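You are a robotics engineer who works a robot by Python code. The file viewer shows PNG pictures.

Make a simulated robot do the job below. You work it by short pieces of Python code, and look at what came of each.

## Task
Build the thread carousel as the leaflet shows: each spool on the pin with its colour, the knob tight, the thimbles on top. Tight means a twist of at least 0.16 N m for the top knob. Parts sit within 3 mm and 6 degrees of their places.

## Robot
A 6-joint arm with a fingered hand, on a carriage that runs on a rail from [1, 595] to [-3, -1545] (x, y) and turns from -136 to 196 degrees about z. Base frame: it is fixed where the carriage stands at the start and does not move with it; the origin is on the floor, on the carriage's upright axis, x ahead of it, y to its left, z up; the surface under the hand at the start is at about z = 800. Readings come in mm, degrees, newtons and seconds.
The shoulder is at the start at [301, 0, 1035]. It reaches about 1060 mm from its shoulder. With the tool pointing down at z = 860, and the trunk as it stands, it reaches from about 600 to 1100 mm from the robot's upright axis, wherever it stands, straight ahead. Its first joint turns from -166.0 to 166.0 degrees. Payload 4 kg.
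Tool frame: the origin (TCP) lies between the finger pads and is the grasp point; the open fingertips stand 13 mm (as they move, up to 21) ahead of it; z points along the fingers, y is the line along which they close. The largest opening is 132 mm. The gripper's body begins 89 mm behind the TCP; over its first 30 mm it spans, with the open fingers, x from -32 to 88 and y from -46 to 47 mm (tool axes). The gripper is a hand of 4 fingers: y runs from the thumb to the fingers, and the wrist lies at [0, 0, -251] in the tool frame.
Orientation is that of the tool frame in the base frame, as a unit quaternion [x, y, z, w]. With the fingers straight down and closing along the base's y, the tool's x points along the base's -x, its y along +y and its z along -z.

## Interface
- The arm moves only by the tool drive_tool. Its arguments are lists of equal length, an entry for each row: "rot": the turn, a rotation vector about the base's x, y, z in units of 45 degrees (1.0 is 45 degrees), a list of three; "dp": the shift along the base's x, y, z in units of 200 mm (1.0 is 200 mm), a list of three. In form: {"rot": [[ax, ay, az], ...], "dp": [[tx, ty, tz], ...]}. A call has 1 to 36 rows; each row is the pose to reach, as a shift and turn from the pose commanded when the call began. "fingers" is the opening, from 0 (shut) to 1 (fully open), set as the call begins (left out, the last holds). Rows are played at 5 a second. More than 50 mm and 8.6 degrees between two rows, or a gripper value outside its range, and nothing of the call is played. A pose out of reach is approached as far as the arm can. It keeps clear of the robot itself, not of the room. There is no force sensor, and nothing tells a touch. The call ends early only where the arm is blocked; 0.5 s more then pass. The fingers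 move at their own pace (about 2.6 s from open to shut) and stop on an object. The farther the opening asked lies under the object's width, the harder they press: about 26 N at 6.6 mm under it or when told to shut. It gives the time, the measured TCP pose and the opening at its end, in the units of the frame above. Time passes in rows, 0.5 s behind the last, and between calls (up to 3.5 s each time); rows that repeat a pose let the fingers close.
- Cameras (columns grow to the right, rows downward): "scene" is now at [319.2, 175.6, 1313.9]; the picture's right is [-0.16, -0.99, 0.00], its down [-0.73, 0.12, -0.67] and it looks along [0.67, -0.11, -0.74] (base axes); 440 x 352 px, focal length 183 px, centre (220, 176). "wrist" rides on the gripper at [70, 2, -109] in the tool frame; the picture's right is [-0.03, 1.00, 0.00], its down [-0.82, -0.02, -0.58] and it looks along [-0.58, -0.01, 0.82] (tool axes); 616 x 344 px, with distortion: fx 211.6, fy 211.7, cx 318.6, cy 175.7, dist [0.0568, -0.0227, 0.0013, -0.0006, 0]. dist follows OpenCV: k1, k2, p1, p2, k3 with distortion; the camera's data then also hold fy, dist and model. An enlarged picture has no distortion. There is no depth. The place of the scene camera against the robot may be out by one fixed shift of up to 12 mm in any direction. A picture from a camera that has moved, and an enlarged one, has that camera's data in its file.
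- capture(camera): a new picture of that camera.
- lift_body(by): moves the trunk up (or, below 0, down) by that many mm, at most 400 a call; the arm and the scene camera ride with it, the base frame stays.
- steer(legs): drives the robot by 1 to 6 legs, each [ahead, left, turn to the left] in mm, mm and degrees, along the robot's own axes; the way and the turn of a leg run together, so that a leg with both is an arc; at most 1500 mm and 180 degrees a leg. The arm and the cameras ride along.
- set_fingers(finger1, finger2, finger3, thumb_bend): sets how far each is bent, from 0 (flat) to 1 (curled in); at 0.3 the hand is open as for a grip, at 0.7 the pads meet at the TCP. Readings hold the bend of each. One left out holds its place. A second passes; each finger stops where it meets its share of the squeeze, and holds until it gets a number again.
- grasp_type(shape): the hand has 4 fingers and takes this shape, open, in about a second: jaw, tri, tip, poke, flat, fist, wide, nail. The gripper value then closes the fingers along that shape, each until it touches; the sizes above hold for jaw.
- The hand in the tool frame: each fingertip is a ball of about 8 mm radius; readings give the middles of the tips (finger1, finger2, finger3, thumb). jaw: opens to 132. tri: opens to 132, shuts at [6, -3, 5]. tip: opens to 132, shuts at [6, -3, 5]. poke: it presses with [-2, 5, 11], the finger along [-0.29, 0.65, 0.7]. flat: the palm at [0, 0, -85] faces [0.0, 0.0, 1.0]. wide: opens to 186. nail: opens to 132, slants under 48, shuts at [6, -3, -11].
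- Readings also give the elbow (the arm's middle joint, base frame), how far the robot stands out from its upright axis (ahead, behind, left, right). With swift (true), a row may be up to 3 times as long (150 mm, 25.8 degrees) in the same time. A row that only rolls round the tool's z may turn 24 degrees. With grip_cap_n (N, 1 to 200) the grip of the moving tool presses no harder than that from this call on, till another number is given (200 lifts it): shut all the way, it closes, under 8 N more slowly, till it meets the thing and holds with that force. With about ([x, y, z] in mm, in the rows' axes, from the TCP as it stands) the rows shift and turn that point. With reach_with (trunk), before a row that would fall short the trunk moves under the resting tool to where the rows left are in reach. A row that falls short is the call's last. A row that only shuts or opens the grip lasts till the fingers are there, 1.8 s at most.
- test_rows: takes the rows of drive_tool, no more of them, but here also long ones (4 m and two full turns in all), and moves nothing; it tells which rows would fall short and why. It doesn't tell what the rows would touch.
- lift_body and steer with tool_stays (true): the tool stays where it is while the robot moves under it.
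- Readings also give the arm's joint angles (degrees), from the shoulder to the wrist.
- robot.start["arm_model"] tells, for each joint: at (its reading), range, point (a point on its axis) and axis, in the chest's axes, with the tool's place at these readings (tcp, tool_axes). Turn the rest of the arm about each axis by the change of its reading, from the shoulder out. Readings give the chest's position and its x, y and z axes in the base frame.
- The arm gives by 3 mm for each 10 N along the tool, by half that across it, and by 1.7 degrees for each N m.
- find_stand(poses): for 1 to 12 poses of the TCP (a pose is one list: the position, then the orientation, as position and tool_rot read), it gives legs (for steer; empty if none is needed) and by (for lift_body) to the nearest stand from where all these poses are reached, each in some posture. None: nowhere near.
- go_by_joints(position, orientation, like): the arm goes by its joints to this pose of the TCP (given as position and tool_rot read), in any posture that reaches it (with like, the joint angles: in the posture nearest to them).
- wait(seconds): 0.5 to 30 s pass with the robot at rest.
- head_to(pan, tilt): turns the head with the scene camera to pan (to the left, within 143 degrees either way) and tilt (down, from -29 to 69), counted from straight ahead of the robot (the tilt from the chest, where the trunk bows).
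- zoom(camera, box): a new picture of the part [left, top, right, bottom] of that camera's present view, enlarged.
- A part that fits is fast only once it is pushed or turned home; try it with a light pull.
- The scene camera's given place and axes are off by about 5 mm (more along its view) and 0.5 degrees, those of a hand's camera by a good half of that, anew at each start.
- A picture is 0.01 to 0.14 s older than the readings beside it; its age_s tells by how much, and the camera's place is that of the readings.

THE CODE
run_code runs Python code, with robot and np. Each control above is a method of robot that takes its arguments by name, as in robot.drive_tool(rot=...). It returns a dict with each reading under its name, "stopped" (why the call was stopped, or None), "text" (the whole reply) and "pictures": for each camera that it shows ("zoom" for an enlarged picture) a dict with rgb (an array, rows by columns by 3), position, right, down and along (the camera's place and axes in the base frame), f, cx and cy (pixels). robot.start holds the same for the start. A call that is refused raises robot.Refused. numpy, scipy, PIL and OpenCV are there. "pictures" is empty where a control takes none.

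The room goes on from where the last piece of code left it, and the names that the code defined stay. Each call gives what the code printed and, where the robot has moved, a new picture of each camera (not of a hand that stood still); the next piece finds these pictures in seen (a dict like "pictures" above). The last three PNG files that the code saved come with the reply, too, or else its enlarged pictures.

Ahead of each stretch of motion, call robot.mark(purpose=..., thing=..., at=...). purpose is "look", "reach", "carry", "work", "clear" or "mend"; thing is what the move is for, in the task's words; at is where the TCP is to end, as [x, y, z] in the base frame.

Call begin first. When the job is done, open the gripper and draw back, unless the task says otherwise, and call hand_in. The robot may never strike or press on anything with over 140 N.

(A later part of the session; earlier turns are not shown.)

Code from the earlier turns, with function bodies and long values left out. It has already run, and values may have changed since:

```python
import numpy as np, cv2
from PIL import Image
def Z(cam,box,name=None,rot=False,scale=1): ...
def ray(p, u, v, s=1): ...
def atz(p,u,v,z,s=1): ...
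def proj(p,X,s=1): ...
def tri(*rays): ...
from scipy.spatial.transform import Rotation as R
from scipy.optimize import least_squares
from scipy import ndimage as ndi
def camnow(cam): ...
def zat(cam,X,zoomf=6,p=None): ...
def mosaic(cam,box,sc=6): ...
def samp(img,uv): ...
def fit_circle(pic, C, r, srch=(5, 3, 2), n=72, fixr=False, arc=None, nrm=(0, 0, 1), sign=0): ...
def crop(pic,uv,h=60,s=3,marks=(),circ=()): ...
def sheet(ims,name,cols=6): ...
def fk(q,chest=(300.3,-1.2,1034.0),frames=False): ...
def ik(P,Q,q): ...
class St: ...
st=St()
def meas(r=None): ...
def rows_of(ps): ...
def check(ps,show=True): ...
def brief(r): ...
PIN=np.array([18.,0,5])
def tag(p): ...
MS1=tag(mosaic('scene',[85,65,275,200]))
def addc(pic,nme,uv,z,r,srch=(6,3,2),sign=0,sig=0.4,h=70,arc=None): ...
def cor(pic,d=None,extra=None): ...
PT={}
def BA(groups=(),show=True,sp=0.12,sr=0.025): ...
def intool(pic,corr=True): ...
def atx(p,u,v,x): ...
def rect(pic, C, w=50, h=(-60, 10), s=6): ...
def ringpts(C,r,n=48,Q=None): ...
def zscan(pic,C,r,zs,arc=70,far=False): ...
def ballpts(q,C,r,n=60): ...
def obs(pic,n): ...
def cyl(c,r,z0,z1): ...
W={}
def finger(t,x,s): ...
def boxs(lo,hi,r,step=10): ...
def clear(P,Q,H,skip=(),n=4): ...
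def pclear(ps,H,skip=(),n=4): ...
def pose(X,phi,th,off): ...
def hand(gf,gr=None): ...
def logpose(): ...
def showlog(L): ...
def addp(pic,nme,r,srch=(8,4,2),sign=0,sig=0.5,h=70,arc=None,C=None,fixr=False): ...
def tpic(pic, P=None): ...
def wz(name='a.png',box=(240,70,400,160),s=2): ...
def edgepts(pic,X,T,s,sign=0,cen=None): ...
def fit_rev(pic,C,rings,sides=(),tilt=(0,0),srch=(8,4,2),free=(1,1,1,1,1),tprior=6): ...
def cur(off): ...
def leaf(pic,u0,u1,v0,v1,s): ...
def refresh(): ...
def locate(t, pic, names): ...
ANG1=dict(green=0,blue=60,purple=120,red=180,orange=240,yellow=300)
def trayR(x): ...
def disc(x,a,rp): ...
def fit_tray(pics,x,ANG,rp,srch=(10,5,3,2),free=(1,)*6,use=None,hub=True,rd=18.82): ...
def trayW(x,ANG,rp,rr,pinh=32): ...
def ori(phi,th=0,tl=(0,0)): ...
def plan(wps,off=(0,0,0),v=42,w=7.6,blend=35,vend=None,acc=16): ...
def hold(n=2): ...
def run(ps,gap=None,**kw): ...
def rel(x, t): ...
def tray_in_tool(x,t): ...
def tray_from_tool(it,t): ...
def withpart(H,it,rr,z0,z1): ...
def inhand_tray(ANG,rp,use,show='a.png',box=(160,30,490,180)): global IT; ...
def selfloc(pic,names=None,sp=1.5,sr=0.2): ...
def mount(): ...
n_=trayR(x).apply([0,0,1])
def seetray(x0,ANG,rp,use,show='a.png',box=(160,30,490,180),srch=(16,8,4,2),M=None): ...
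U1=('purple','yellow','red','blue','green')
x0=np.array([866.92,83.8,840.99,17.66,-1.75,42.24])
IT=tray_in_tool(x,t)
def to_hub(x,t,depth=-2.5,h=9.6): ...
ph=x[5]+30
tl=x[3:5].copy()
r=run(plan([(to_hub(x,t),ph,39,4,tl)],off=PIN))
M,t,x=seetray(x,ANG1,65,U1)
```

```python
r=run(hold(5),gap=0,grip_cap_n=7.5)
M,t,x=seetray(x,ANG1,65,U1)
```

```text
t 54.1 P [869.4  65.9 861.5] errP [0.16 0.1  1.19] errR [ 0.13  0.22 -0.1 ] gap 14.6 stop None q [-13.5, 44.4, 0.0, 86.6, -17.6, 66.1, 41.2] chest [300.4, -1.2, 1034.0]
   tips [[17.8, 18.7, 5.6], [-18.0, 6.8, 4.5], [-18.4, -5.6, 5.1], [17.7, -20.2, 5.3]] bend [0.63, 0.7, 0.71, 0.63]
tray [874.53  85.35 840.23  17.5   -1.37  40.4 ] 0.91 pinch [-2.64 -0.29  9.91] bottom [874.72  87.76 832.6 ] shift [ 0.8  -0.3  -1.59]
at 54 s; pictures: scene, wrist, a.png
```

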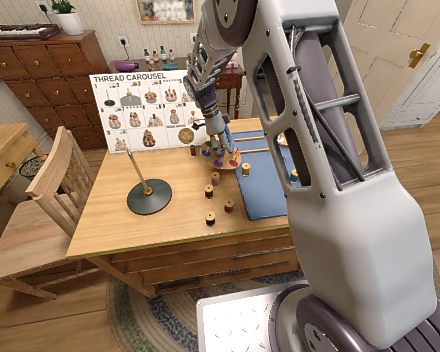

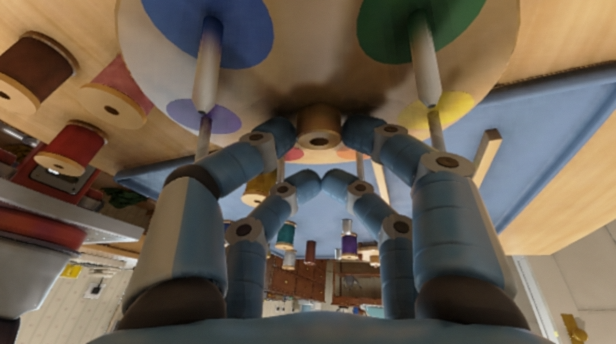

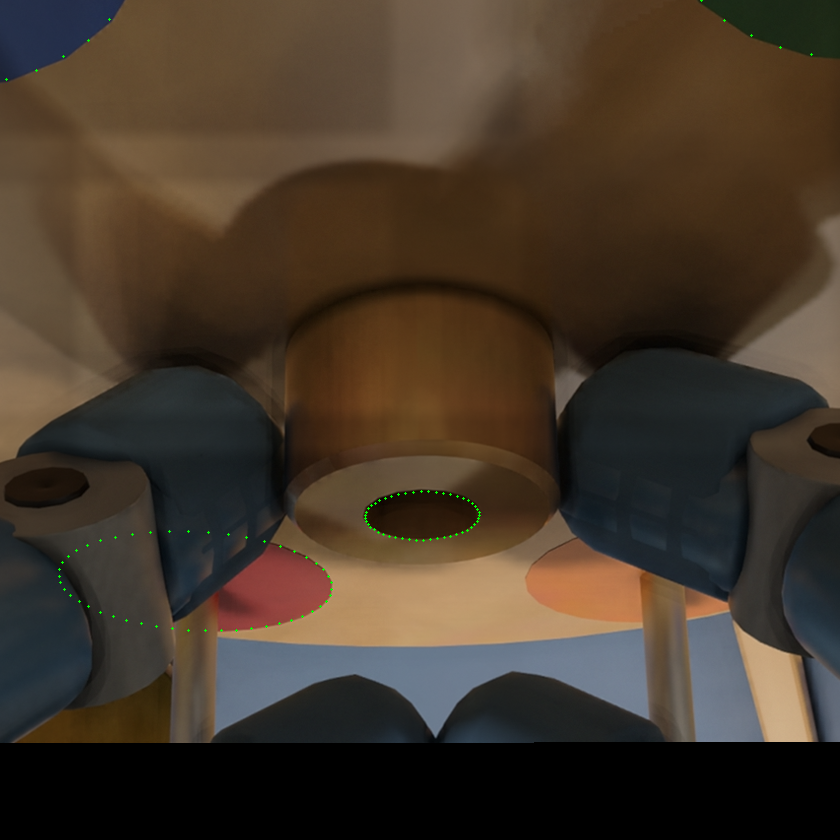

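```python
n_=trayR(x).apply([0,0,1]); IT=tray_in_tool(x,t)
r=run(plan([(cur(PIN)+n_*1.2,ph,39,1,tl)],off=PIN)+[],grip_cap_n=11)
r=robot.wait(seconds=0.5); st.r=r; brief(r)
M,t,x=seetray(x,ANG1,65,U1,show='b.png'); IT=tray_in_tool(x,t)
```

```text
t 54.8 P [869.4  65.9 862. ] errP [0.18 0.46 0.55] errR [-0.02  0.24 -0.09] gap 13.4 stop None q [-13.5, 44.4, 0.0, 86.6, -17.6, 66.2, 41.2] chest [300.4, -1.2, 1034.0]
   tips [[18.0, 18.2, 5.0], [-18.0, 6.8, 4.5], [-18.0, -5.5, 5.5], [19.2, -19.3, 4.9]] bend [0.64, 0.71, 0.71, 0.63]
t 55.3 P [869.4  65.8 862. ] errP [0.18 0.36 0.55] errR [-0.02  0.24 -0.09] gap 13.5 stop None q [-13.5, 44.4, 0.0, 86.6, -17.6, 66.2, 41.2] chest [300.4, -1.2, 1034.0]
   tips [[18.0, 18.2, 5.0], [-18.0, 6.8, 4.5], [-18.0, -5.5, 5.5], [19.2, -19.3, 4.9]] bend [0.64, 0.71, 0.71, 0.63]
tray [874.56  85.74 841.17  17.05  -1.56  42.05] 0.79 pinch [-3.35 -0.11 10.31] bottom [874.78  88.09 833.52] shift [ 0.79 -0.52 -0.91]
at 55 s; pictures: scene, wrist, b.png
```

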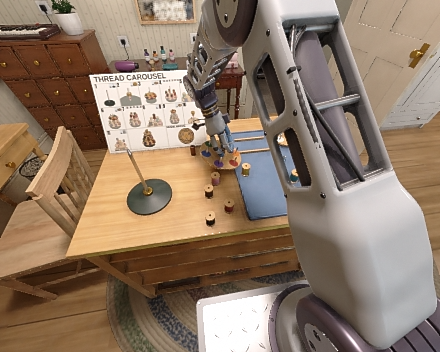

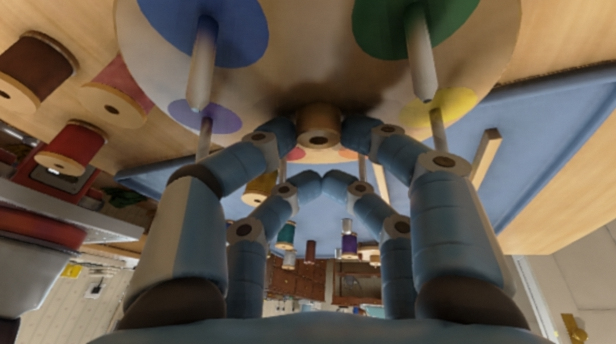

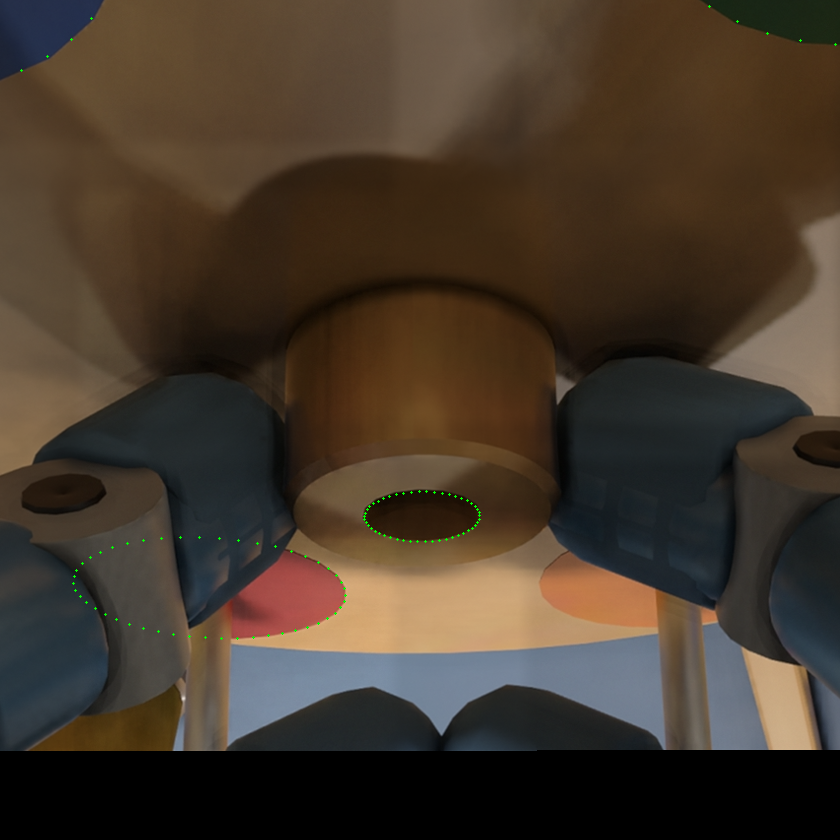

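```python
def nowt(): return tpic(tag(dict(camnow('wrist'),cam='wrist')))
r=run(plan([(cur(PIN)+[0,0,4],ph,39,2.5,tl)],off=PIN))
M,t,x=seetray(tray_from_tool(IT,nowt()),ANG1,65,U1,show=None)
r=robot.wait(seconds=4.0); st.r=r; brief(r)
M,t,x=seetray(x,ANG1,65,U1)
```

```text
t 56.2 P [869.1  63.7 867. ] errP [-0.12 -1.74  1.55] errR [-0.05  0.24 -0.18] gap 11.6 stop None q [-13.5, 44.0, 0.0, 86.6, -17.5, 66.6, 41.0] chest [300.3, -1.3, 1034.0]
   tips [[17.8, 10.8, 2.8], [-18.0, 6.8, 4.5], [-18.0, -5.5, 5.5], [18.0, -13.1, 2.8]] bend [0.69, 0.7, 0.71, 0.65]
tray [874.19  83.47 850.33  17.25  -1.    41.1 ] 0.93 pinch [-2.64 -0.08  4.71] bottom [874.32  85.84 842.69] shift [-0.51  0.78 -0.25]
t 60.2 P [869.1  63.8 866.7] errP [-0.12 -1.64  1.25] errR [-0.05  0.24 -0.18] gap 5.3 stop None q [-13.5, 44.0, 0.0, 86.6, -17.5, 66.6, 41.0] chest [300.3, -1.2, 1034.0]
   tips [[18.0, 6.2, 1.7], [-18.1, 5.5, 6.8], [-18.2, -5.2, 5.8], [17.7, -8.6, 3.0]] bend [0.71, 0.71, 0.71, 0.67]
tray [877.38  79.07 854.8   17.64  -1.41  40.73] 0.58 pinch [-1.03 -4.15 -0.79] bottom [877.57  81.49 847.18] shift [-0.5   0.67 -0.05]
at 60 s; pictures: scene, wrist, a.png
```

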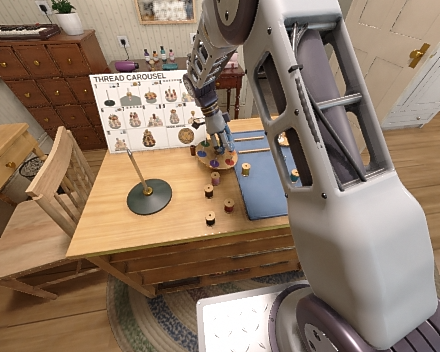

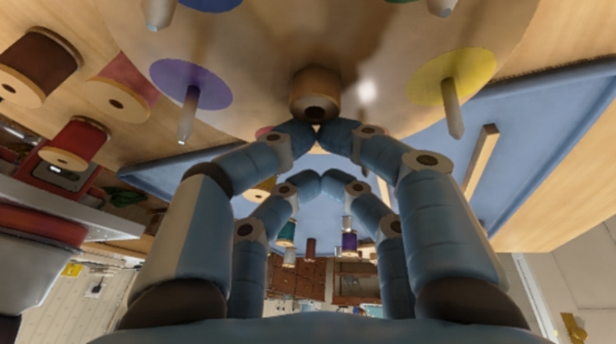

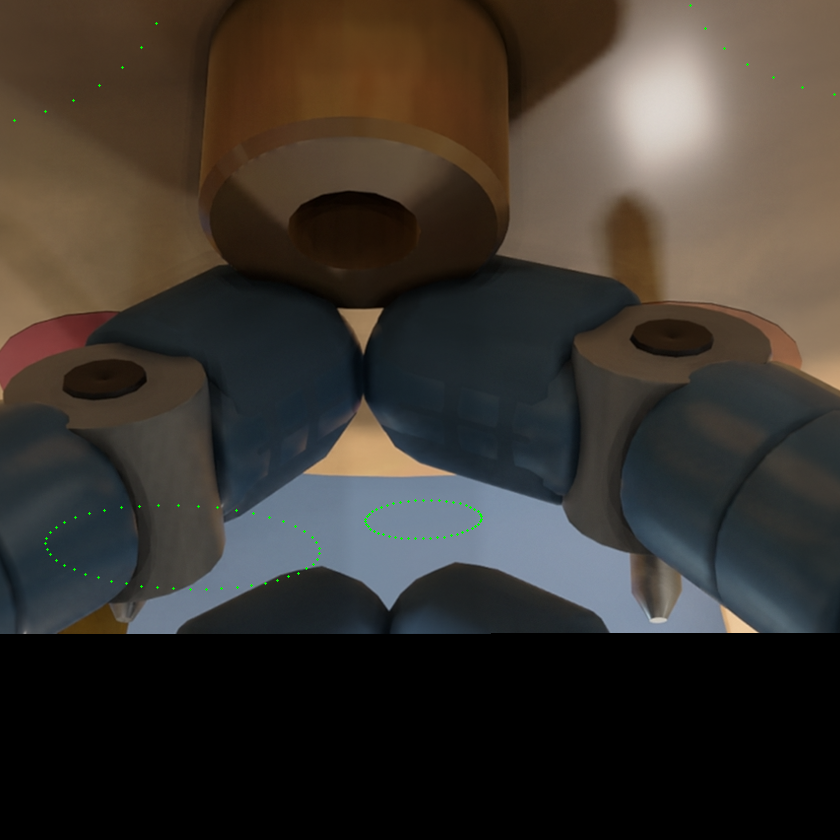

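```python
MS11=tag(mosaic('scene',[180,120,280,200]))
MW11=tag(mosaic('wrist',[20,0,616,270]))
qs,qw=cor(MS11),cor(MW11)
Image.fromarray(MS11['rgb']).resize((1200,960),Image.LANCZOS).save('a.png')
Image.fromarray(MW11['rgb']).resize((MW11['rgb'].shape[1]//2,MW11['rgb'].shape[0]//2),Image.LANCZOS).save('b.png')
```

```text
at 60 s; pictures: a.png, b.png
```

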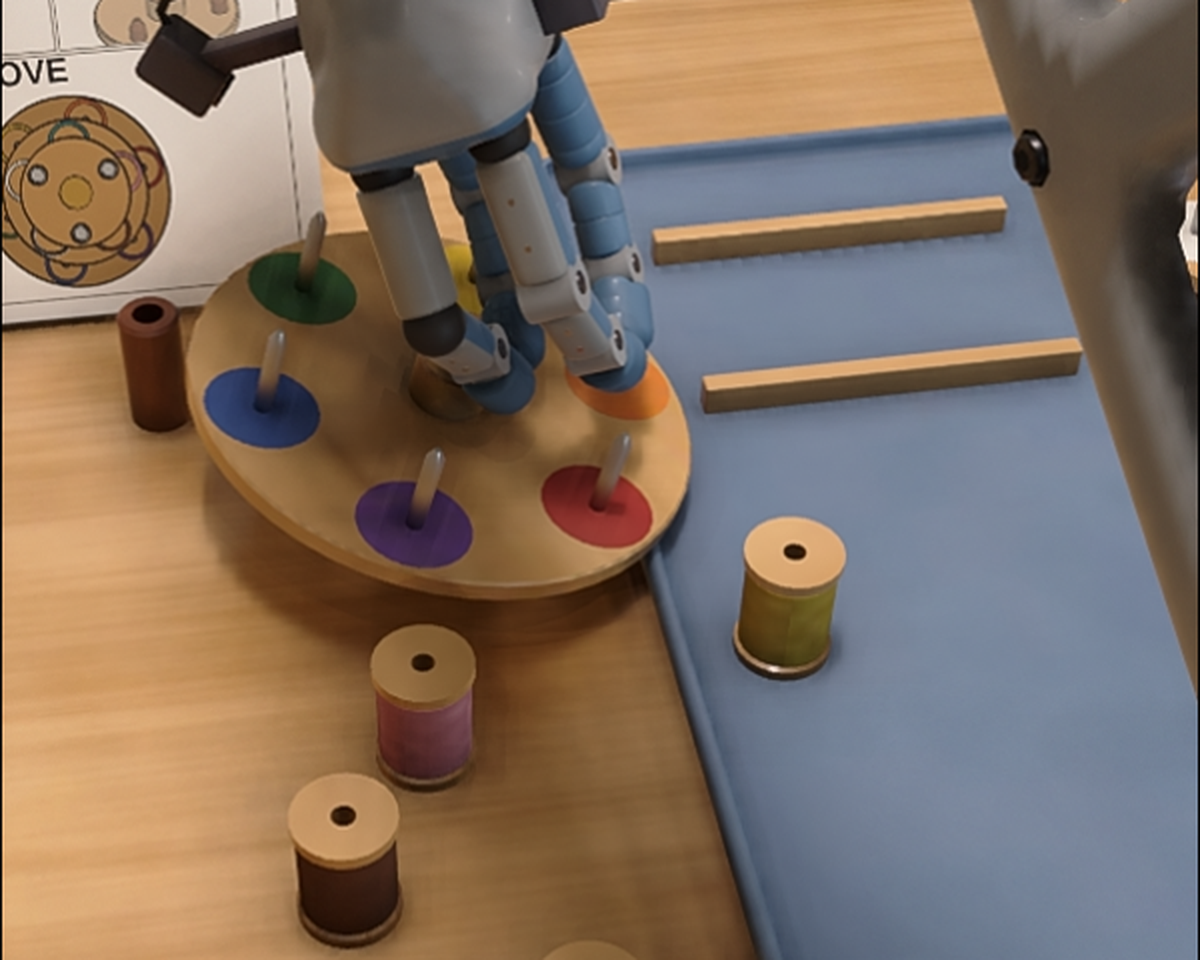

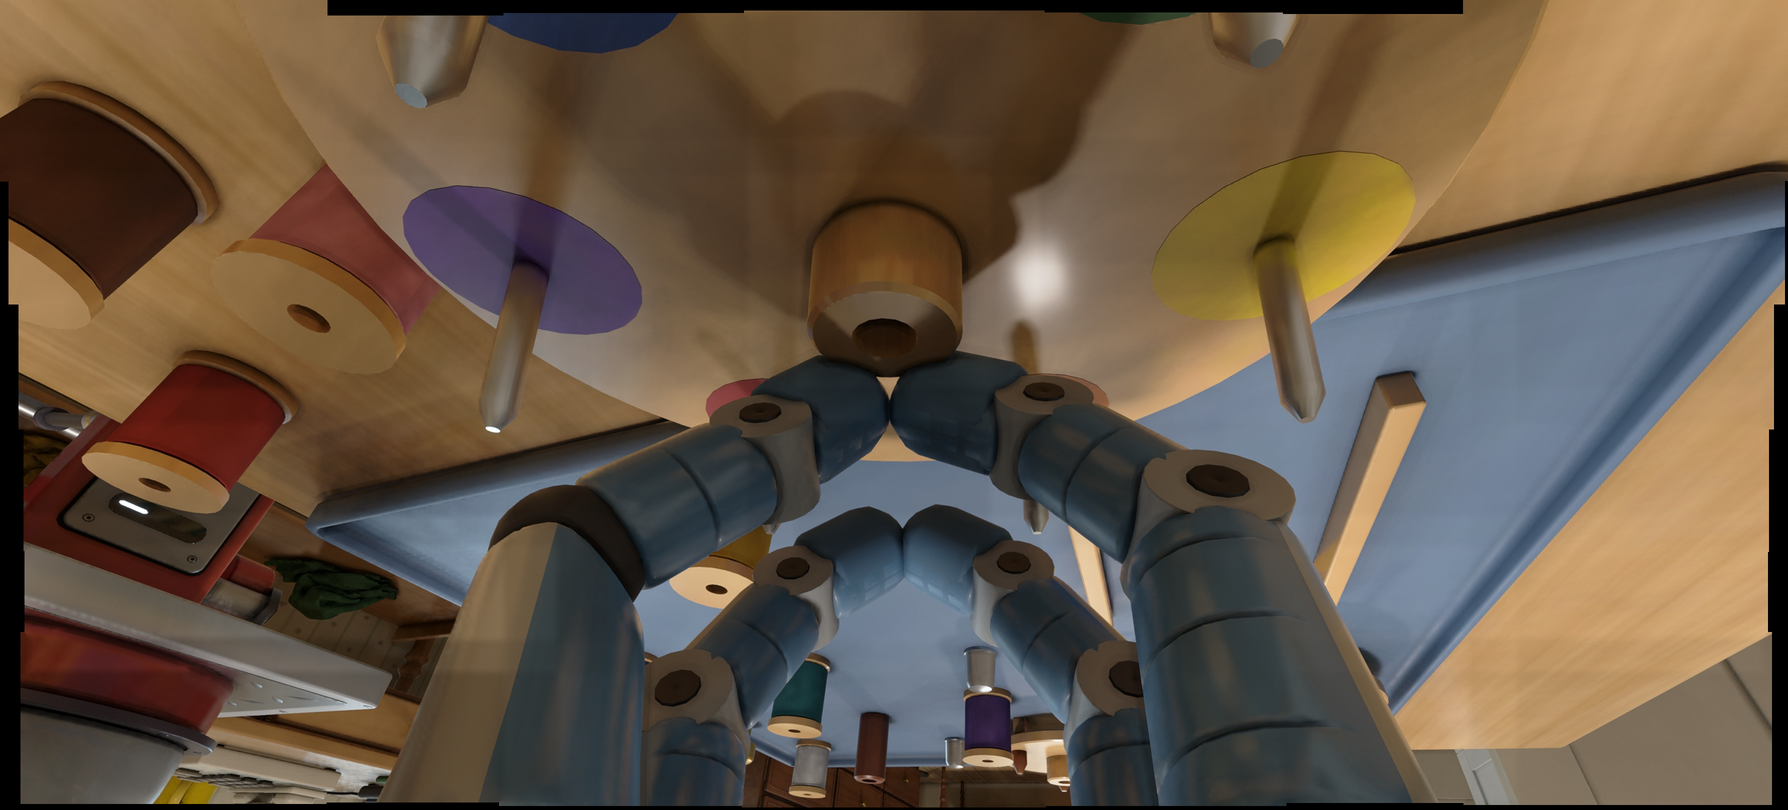

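```python
px=[(qs,0.5,dict(blue=(262,407),purple=(414,523),red=(597,506),green=(303,288))),(qw,2,dict(purple=(530,270),yellow=(1273,248)))]
x=least_squares(lambda x:np.concatenate([proj(p,disc(x,ANG1[n],65))[0]-np.array(uv)*k for p,k,D in px for n,uv in D.items()]),[880,100,845,18,0,40]).x; print(x.round(1))
x1,e,mp1=fit_tray([qs],x,ANG1,65,use=[('blue','purple','red','green')],hub=False); print(x1.round(2),e)
t=tpic(MW11); x2,e,mp=fit_tray([t],x,ANG1,65,srch=(30,16,8,4,2),use=[('blue','green','purple','yellow')]); print(x2.round(2),e,rel(x2,t))
XT=x1.copy(); n_=trayR(XT).apply([0,0,1])
def under(x,p): n=trayR(x).apply([0,0,1]); c=x[:3]-6*n; return c[2]-(n[0]*(p[0]-c[0])+n[1]*(p[1]-c[1]))/n[2]
print('underside at green top edge',under(XT,PT['green'][:2]+15.3*n_[:2]/np.linalg.norm(n_[:2])),PT['green'])
rim=ringpts(XT[:3]-6*n_,85.4,24,trayR(XT)); print(rim.round())
sheet([crop(MS11,(220,210),150,2,mp1),crop(MW11,(1780,500),1100,0.273,mp)],'a.png')
```

```text
[879.3 101.4 842.   14.2  -2.4  42.7]
[879.11 101.82 842.14  14.22  -2.49  42.6 ] 0.07
[878.77 101.79 841.92  13.71  -2.22  42.58] 0.69 [-19.13   0.84  17.24]
underside at green top edge 839.5148913611147 [890.81286036 129.39505985 843.09218429]
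[[942. 159. 853.]
 [925. 173. 856.]
 [904. 182. 857.]
 [882. 186. 857.]
 [860. 184. 856.]
 [839. 177. 853.]
 [821. 165. 849.]
 [807. 148. 844.]
 [798. 128. 839.]
 [794. 107. 834.]
 [796.  86. 828.]
 [804.  65. 823.]
 [817.  48. 819.]
 [834.  34. 817.]
 [854.  24. 815.]
 [876.  21. 815.]
 [898.  22. 817.]
 [919.  30. 819.]
 [937.  42. 823.]
 [952.  59. 828.]
 [961.  78. 834.]
 [965.  99. 839.]
 [963. 121. 844.]
 [955. 141. 849.]]
at 60 s; pictures: a.png
```

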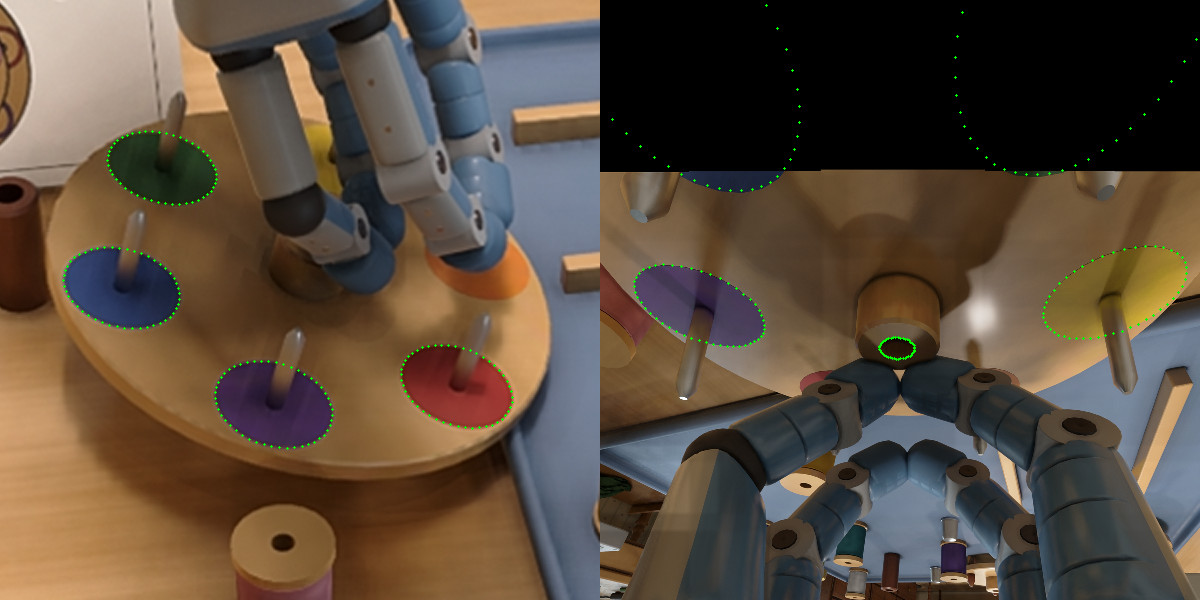

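```python
MID=np.array([0.,0,5])
def decomp(Q,near):
    up=-Q.apply([0,0,1.]); a=np.cross([0,0,1.],up); s=np.linalg.norm(a); a=a/max(s,1e-12)*np.arctan2(s,up[2])
    xx=R.from_rotvec(a).inv().apply(Q.apply([1.,0,0])); ph=np.degrees(np.arctan2(xx[1],xx[0])); ph+=360*np.round((near-ph)/360)
    return ph,np.degrees(a[:2])
def rimgrip(x,arel,psi,mid,h):
    # arel: direction of the thumb side in the tray's frame
    Qx=trayR(x); ea=np.array([np.cos(np.radians(arel)),np.sin(np.radians(arel)),0])
    Q=Qx*R.from_rotvec(np.radians(psi)*np.cross([0,0,1.],ea))*ori(arel-90,0)
    return x[:3]+Qx.apply(ea*mid+[0,0,h]),Q
W['hub1plate']=trayW(XT,ANG1,65,85.4); W['hub1']=[cyl(XT[:3]+trayR(XT).apply([0,0,h]),12.3,XT[2]+h-2,XT[2]+h+2) for h in(2,6,10,14)]
for arel in(60,75,90):
    Gp,Q=rimgrip(XT,arel,11.5,39,0); ph,tl=decomp(Q,40); print(arel,Gp.round(1),ph,tl,clear(Gp-Q.apply(MID),Q,hand(102),(),6))
Gp,Q=rimgrip(XT,75,11.5,39,0); ph,tl=decomp(Q,40)
X=cur(MID)
ps=plan([(X+n_*30+[0,0,10],st.phi,39,None,st.tl),(Gp+n_*65,ph+10,8,None,tl),(Gp+n_*40,ph,0,None,tl),(Gp+n_*22,ph,0,10,tl)],off=MID,blend=20); check(ps)
print(pclear(ps[:2],hand(10),(),4)); print(pclear(ps[2:],hand(60),(),4)); print(pclear(ps[3:],hand(102),(),4))
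```

```text
60 [870.4 138.8 851.1] 12.045571890491107 [ 2.97640869 -4.97286269] [(1.7, 'f1', 'hub1plate'), (1.8, 'f2', 'hub1plate'), (3.9, 'f1', 'hub1'), (4.1, 'f2', 'hub1'), (6.5, 'f3', 'hub1plate'), (8.4, 'th', 'hub1plate')]
75 [860.9 135.4 849.8] 26.71761344414312 [ 3.96499696 -7.78678429] [(1.8, 'f1', 'hub1plate'), (2.4, 'f2', 'hub1plate'), (3.9, 'f1', 'hub1'), (4.1, 'f2', 'hub1'), (8.3, 'th', 'hub1plate'), (10.9, 'f3', 'hub1plate')]
90 [852.6 129.8 848.1] 41.44797214650436 [  5.63774095 -10.25604217] [(1.9, 'f2', 'hub1plate'), (2.0, 'f1', 'hub1plate'), (4.0, 'f1', 'hub1'), (4.1, 'f2', 'hub1'), (9.5, 'th', 'hub1plate'), (9.7, 'f3', 'hub1plate')]
13 rows; end q [-12.  31. 106.   4.  34.  72.] margins [151.  75.  41. 147.  46. 100.] max step 6.4
[(7.6, 'f1', 'hub1', 0), (7.6, 'th', 'hub1', 0), (18.3, 'f2', 'hub1plate', 0), (19.3, 'f3', 'hub1plate', 0)]
[(1.2, 'th', 'hub1plate', 9), (4.3, 'f2', 'hub1', 10), (5.4, 'f3', 'hub1plate', 10), (7.3, 'f1', 'hub1', 10)]
[(11.1, 'th', 'hub1plate', 9), (11.9, 'f2', 'hub1', 9), (12.6, 'f3', 'hub1plate', 9), (12.9, 'f1', 'hub1', 9)]
at 60 s; pictures: none, as the robot has not moved
```

```python
Gp,Q=rimgrip(XT,90,11.5,39,0); ph,tl=decomp(Q,40)
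ps=plan([(X+n_*35+[0,0,10],st.phi,39,None,st.tl),(Gp+n_*70,ph+8,8,None,tl),(Gp+n_*45,ph,0,14,tl),(Gp+n_*22,ph,0,8,tl)],off=MID,blend=20); check(ps)
robot.mark(purpose='mend',thing='big tray',at=(Gp-Q.apply(MID)).round().tolist())
r=run(ps,gap=102,grip_cap_n=7.5)
pw=logpose()
MW12=tag(mosaic('wrist',[100,0,540,260])); t=tpic(MW12)
x,e,mp=fit_tray([t],XT,ANG1,65,srch=(24,14,8,4,2)); print(x.round(2),e)
Image.fromarray(crop(MW12,(1320,700),1320,0.45,mp)[:1000]).save('a.png')
```

```text
13 rows; end q [-11.  30. 111.   7.  29.  54.] margins [151.  75.  36. 147.  46. 117.] max step 6.6
t 63.1 P [851.9 124.2 876.2] errP [1.16 0.3  1.95] errR [ 0.23 -0.04 -0.11] gap 98.1 stop None q [-11.1, 29.5, 0.0, 110.7, 7.4, 28.8, 53.7] chest [300.4, -1.2, 1034.0]
   tips [[17.8, 58.0, 5.6], [-18.1, 59.1, 4.7], [-17.8, -58.2, 3.8], [18.3, -58.7, 5.4]] bend [0.39, 0.39, 0.39, 0.41]
[ 8.7838e+02  1.0021e+02  8.4184e+02  1.5850e+01 -7.0000e-02  4.2850e+01] 0.7
at 63 s; pictures: scene, wrist, a.png
```

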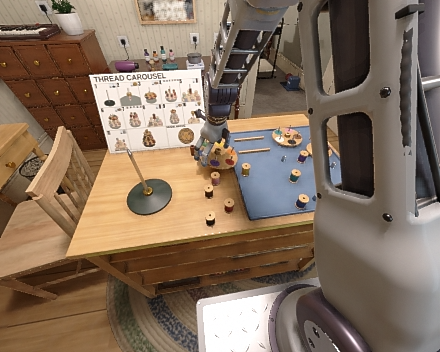

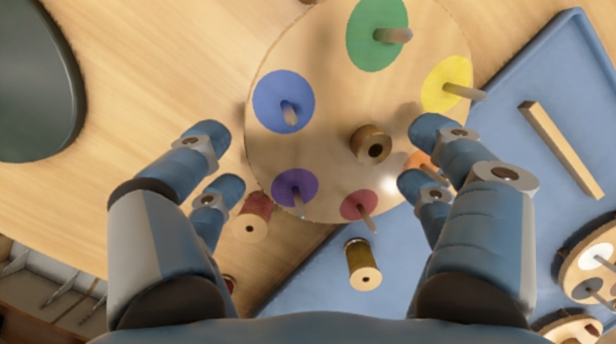

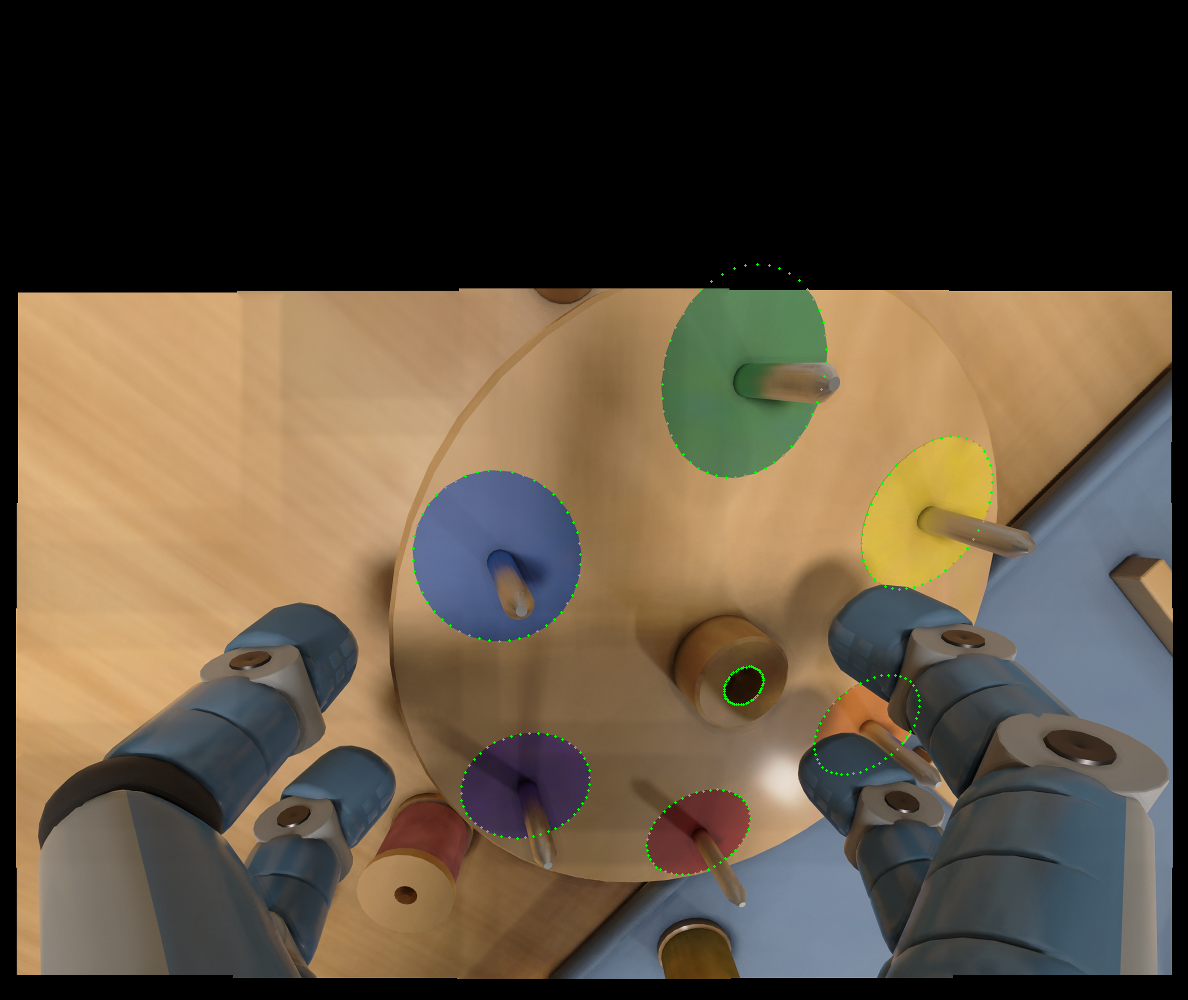

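```python
MS12=tag(mosaic('scene',[180,105,260,185]))
def toolview(pic,yp,xr=(-50,50),zr=(-110,20),s=8):
    t=intool(pic); U,V=np.meshgrid(np.arange(xr[0],xr[1],1/s),np.arange(zr[0],zr[1],1/s))
    uv=proj(t,np.stack([U,0*U+yp,V],-1).reshape(-1,3)).reshape(*U.shape,2).astype(np.float32); im=cv2.remap(pic['rgb'],uv[...,0],uv[...,1],cv2.INTER_CUBIC)
    for g in(-18,-5,5,18): im[::6,int((g-xr[0])*s)]=(0,255,0)
    return im,t['position']
a,p=toolview(MS12,-55,s=7); print(p)
b,p=toolview(MS1,-48,s=7); print(p)
Image.fromarray(np.hstack([a,b])).save('a.png')
```

```text
[-262.3746052  -367.72864634 -525.20967147]
[-125.16252846 -487.00129944 -405.60947217]
at 63 s; pictures: a.png
```

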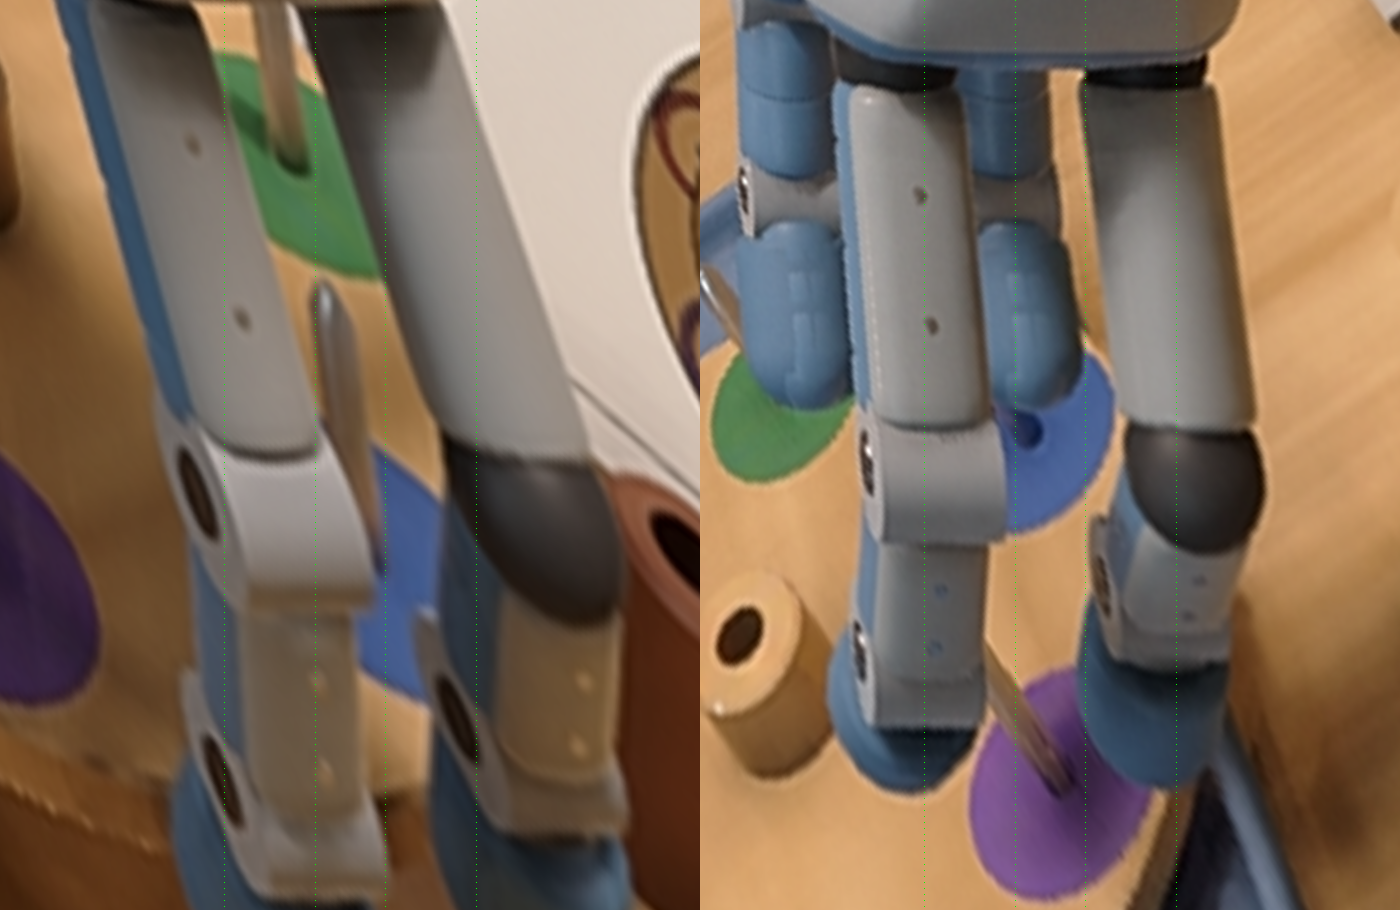

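```python
def tipsrel(x,t,arel):
    ea=np.array([np.cos(np.radians(arel)),np.sin(np.radians(arel)),0]); eb=np.cross(ea,[0,0,1.])
    L=trayR(x).inv().apply(st.P+t['Qt'].apply(np.array(st.r['fingertips']))-x[:3]); return np.stack([L@ea,L@eb,L[:,2]],1).round(1).tolist()
Gp,Q=rimgrip(x,90,11.5,39.5,0); ph,tl=decomp(Q,40)
r=run(plan([(Gp,ph,0,6,tl)],off=MID))
MW13=tag(mosaic('wrist',[180,0,540,240])); t=tpic(MW13)
x,e,mp=fit_tray([t],x,ANG1,65,srch=(24,14,8,4,2)); print(x.round(2),e); print(tipsrel(x,t,90))
Image.fromarray(crop(MW13,(1080,720),1080,0.5,mp)[180:900]).save('a.png')
```

```text
t 64.2 P [851.5 127.7 854.1] errP [ 0.67  0.26 -0.53] errR [-0.16 -0.19 -0.36] gap 98.1 stop None q [-10.6, 32.2, 0.0, 109.5, 11.2, 29.5, 49.8] chest [300.3, -1.2, 1034.0]
   tips [[17.8, 58.0, 5.6], [-18.1, 59.1, 4.7], [-17.8, -58.2, 3.8], [18.3, -58.7, 5.4]] bend [0.39, 0.39, 0.39, 0.41]
[ 8.7837e+02  1.0062e+02  8.4199e+02  1.5860e+01 -1.4000e-01  4.2890e+01] 0.79
[[-17.8, 17.3, 11.2], [-18.6, -18.6, 12.3], [96.4, -17.8, -10.7], [96.5, 18.3, -12.3]]
at 64 s; pictures: scene, wrist, a.png
```

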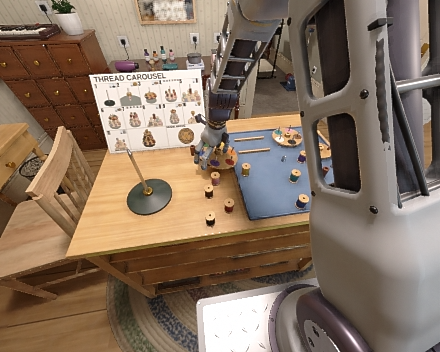

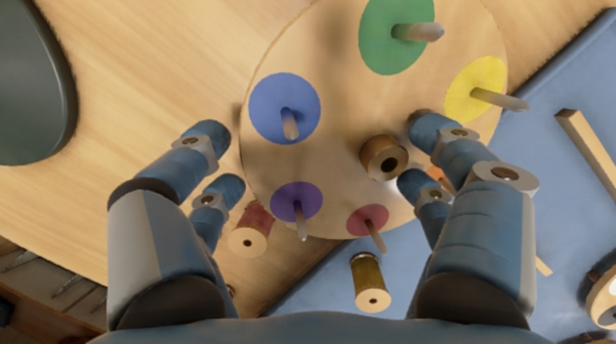

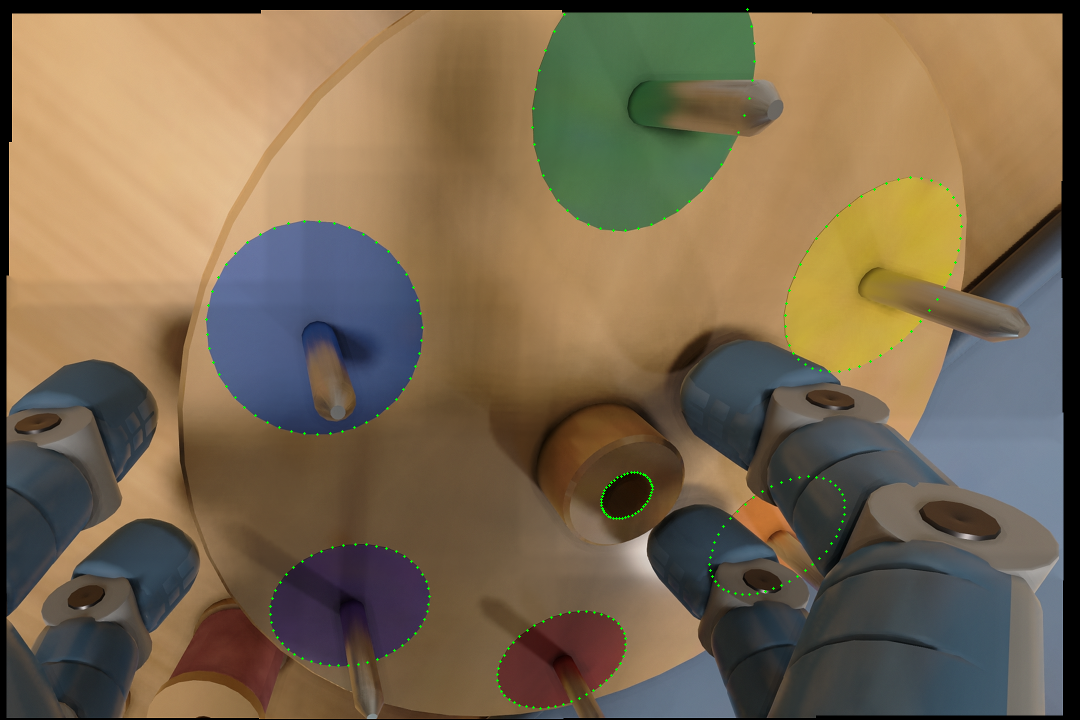

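```python
n_=trayR(x).apply([0,0,1])
r=run(plan([(cur(MID)-n_*1.5,ph,0,3,tl)],off=MID))
r=run(hold(5),gap=0,grip_cap_n=7.5)
def seerim(x0,ANG=ANG1,rp=65,arel=90,show='a.png',srch=(24,14,8,4,2)):
    M=tag(mosaic('wrist',[180,0,540,240])); t=tpic(M)
    x,e,mp=fit_tray([t],x0,ANG,rp,srch=srch); print('tray',x.round(2),e,'bottom',(x[:3]+trayR(x).apply([0,0,-8])).round(2),'in tool',tray_in_tool(x,t)[0].round(2),'shift',(t['position']-cor(M)['position']).round(2)); print('  tips',tipsrel(x,t,arel))
    if show: Image.fromarray(crop(M,(1080,720),1080,0.5,mp)[180:900]).save(show)
    return M,t,x
M,t,x=seerim(x)
```

```text
t 64.8 P [850.9 128.6 852.5] errP [ 0.07  0.75 -0.69] errR [-0.22 -0.33 -0.38] gap 98.1 stop None q [-10.7, 32.4, 0.0, 109.5, 11.2, 29.3, 49.9] chest [300.4, -1.2, 1034.0]
   tips [[17.8, 58.0, 5.6], [-18.1, 59.1, 4.7], [-17.8, -58.2, 3.8], [18.3, -58.7, 5.4]] bend [0.39, 0.39, 0.39, 0.41]
t 67.1 P [851.3 126.9 853.6] errP [ 0.47 -0.95  0.41] errR [-0.43 -0.41 -0.4 ] gap 76.5 stop None q [-10.7, 32.3, 0.0, 109.6, 10.8, 29.0, 50.2] chest [300.3, -1.3, 1034.0]
   tips [[17.9, 40.1, 4.3], [-17.7, 40.6, 5.5], [-19.0, -51.2, 5.4], [18.3, -51.7, 5.1]] bend [0.51, 0.5, 0.44, 0.45]
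tray [ 8.7770e+02  1.0073e+02  8.4179e+02  1.5910e+01 -1.2000e-01  4.3270e+01] 0.75 bottom [877.72 102.92 834.1 ] in tool [1.000e-02 3.806e+01 1.177e+01] shift [-0.8  -2.01 -1.09]
  tips [[-0.7, 17.9, 7.8], [-1.0, -17.7, 6.6], [88.9, -17.9, -12.4], [89.0, 19.4, -12.1]]
at 67 s; pictures: scene, wrist, a.png
```

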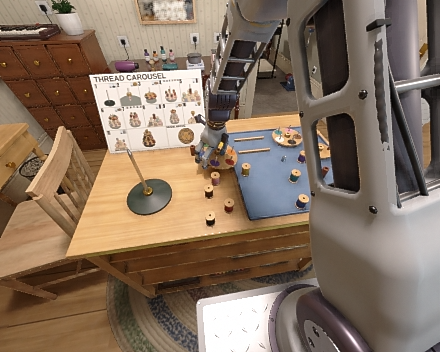

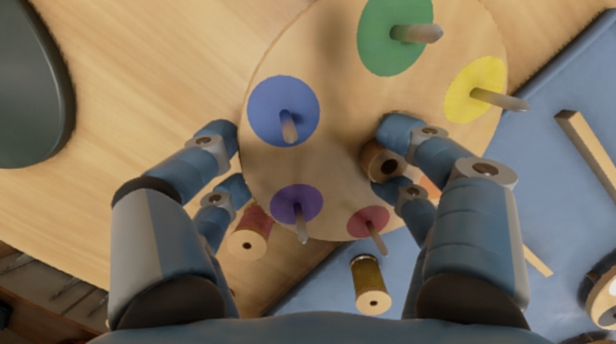

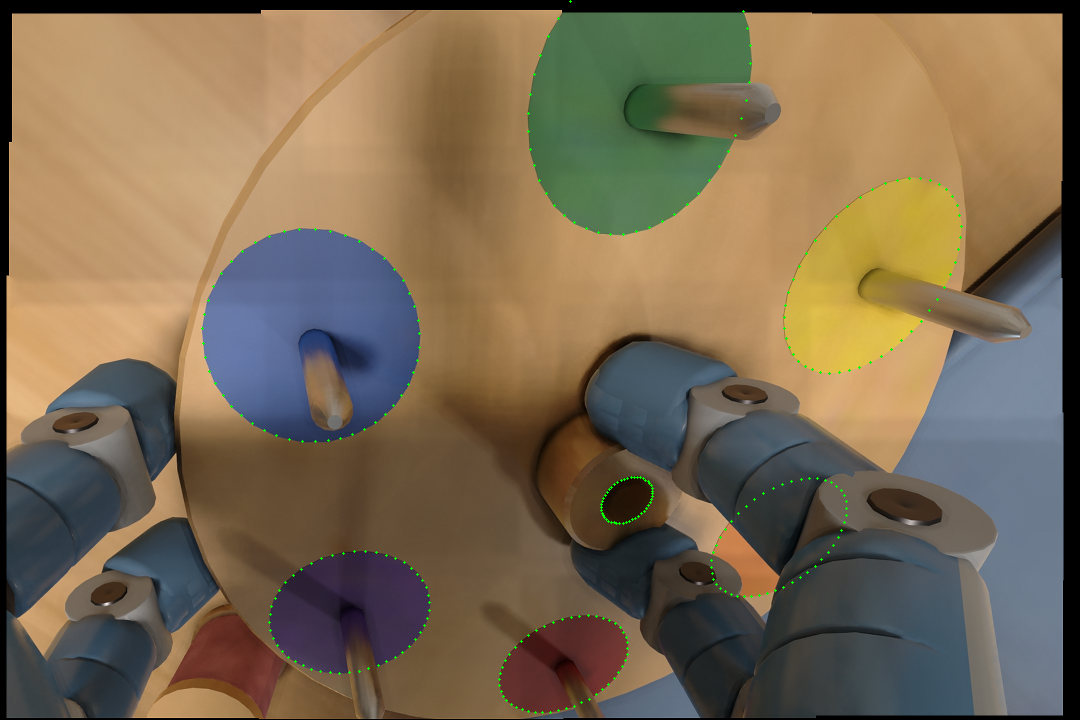

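```python
IT=tray_in_tool(x,t)
r=run(hold(3),grip_cap_n=3.5)
r=run(plan([(cur(MID)+n_*5.5,ph,0,2,tl)],off=MID))
M,t,x=seerim(x+np.r_[n_*3.5,0,0,0])
```

```text
t 68.2 P [851.2 126.7 855.1] errP [ 0.37 -1.15  1.91] errR [-0.57 -0.71 -0.43] gap 64.4 stop None q [-10.8, 32.0, 0.0, 109.7, 10.4, 29.0, 50.7] chest [300.1, -1.2, 1034.1]
   tips [[18.1, 33.3, 5.2], [-17.6, 33.6, 5.1], [-18.0, -44.3, 4.7], [18.7, -44.3, 5.1]] bend [0.55, 0.55, 0.48, 0.48]
t 69.3 P [850.3 127.2 858.8] errP [-0.52  0.85  0.32] errR [-0.34 -0.38 -0.28] gap 48.1 stop None q [-10.6, 31.7, 0.0, 109.7, 11.0, 29.6, 50.0] chest [300.3, -1.2, 1034.0]
   tips [[17.6, 23.5, 4.1], [-17.9, 24.2, 4.1], [-17.7, -34.3, 5.1], [18.4, -34.9, 4.4]] bend [0.6, 0.61, 0.54, 0.53]
tray [874.97  96.61 840.76  15.28  -1.21  43.81] 0.79 bottom [875.14  98.72 833.04] in tool [-4.92 38.25 17.16] shift [-0.39 -2.52  0.06]
  tips [[16.4, 23.0, 10.0], [16.5, -12.6, 10.3], [73.8, -11.0, -1.5], [73.7, 25.1, -1.1]]
at 69 s; pictures: scene, wrist, a.png
```

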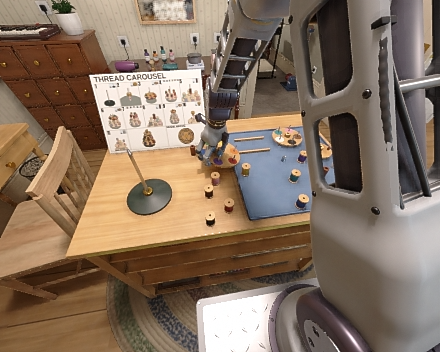

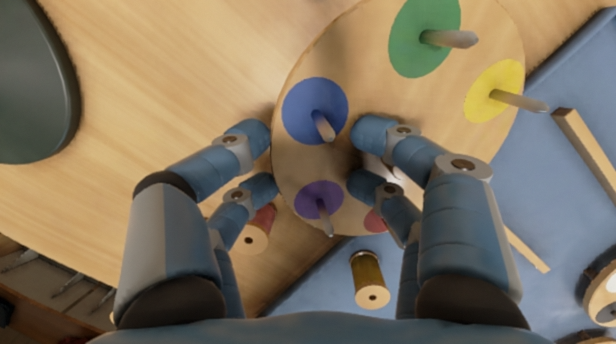

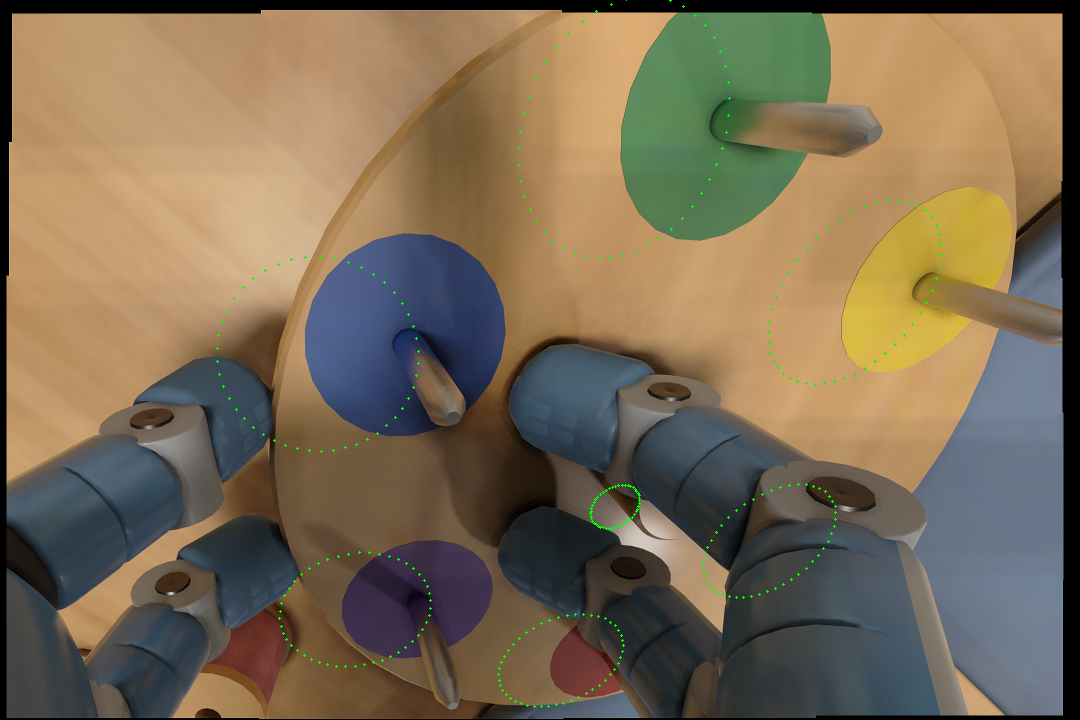

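```python
r=run(hold(1),gap=56)
MS14=tag(mosaic('scene',[180,120,280,200])); qs=cor(MS14)
Image.fromarray(MS14['rgb']).resize((1200,960),Image.LANCZOS).save('a.png')
```

```text
t 70.8 P [849.7 127.1 858.5] errP [-1.12  0.75  0.02] errR [-0.27 -0.23 -0.27] gap 56.3 stop None q [-10.6, 31.8, 0.0, 109.6, 11.1, 29.7, 49.9] chest [300.3, -1.2, 1034.0]
   tips [[17.1, 35.3, 5.2], [-17.3, 34.7, 5.1], [-18.0, -35.6, 5.3], [17.4, -36.9, 4.3]] bend [0.54, 0.54, 0.53, 0.53]
at 71 s; pictures: scene, wrist, a.png
```

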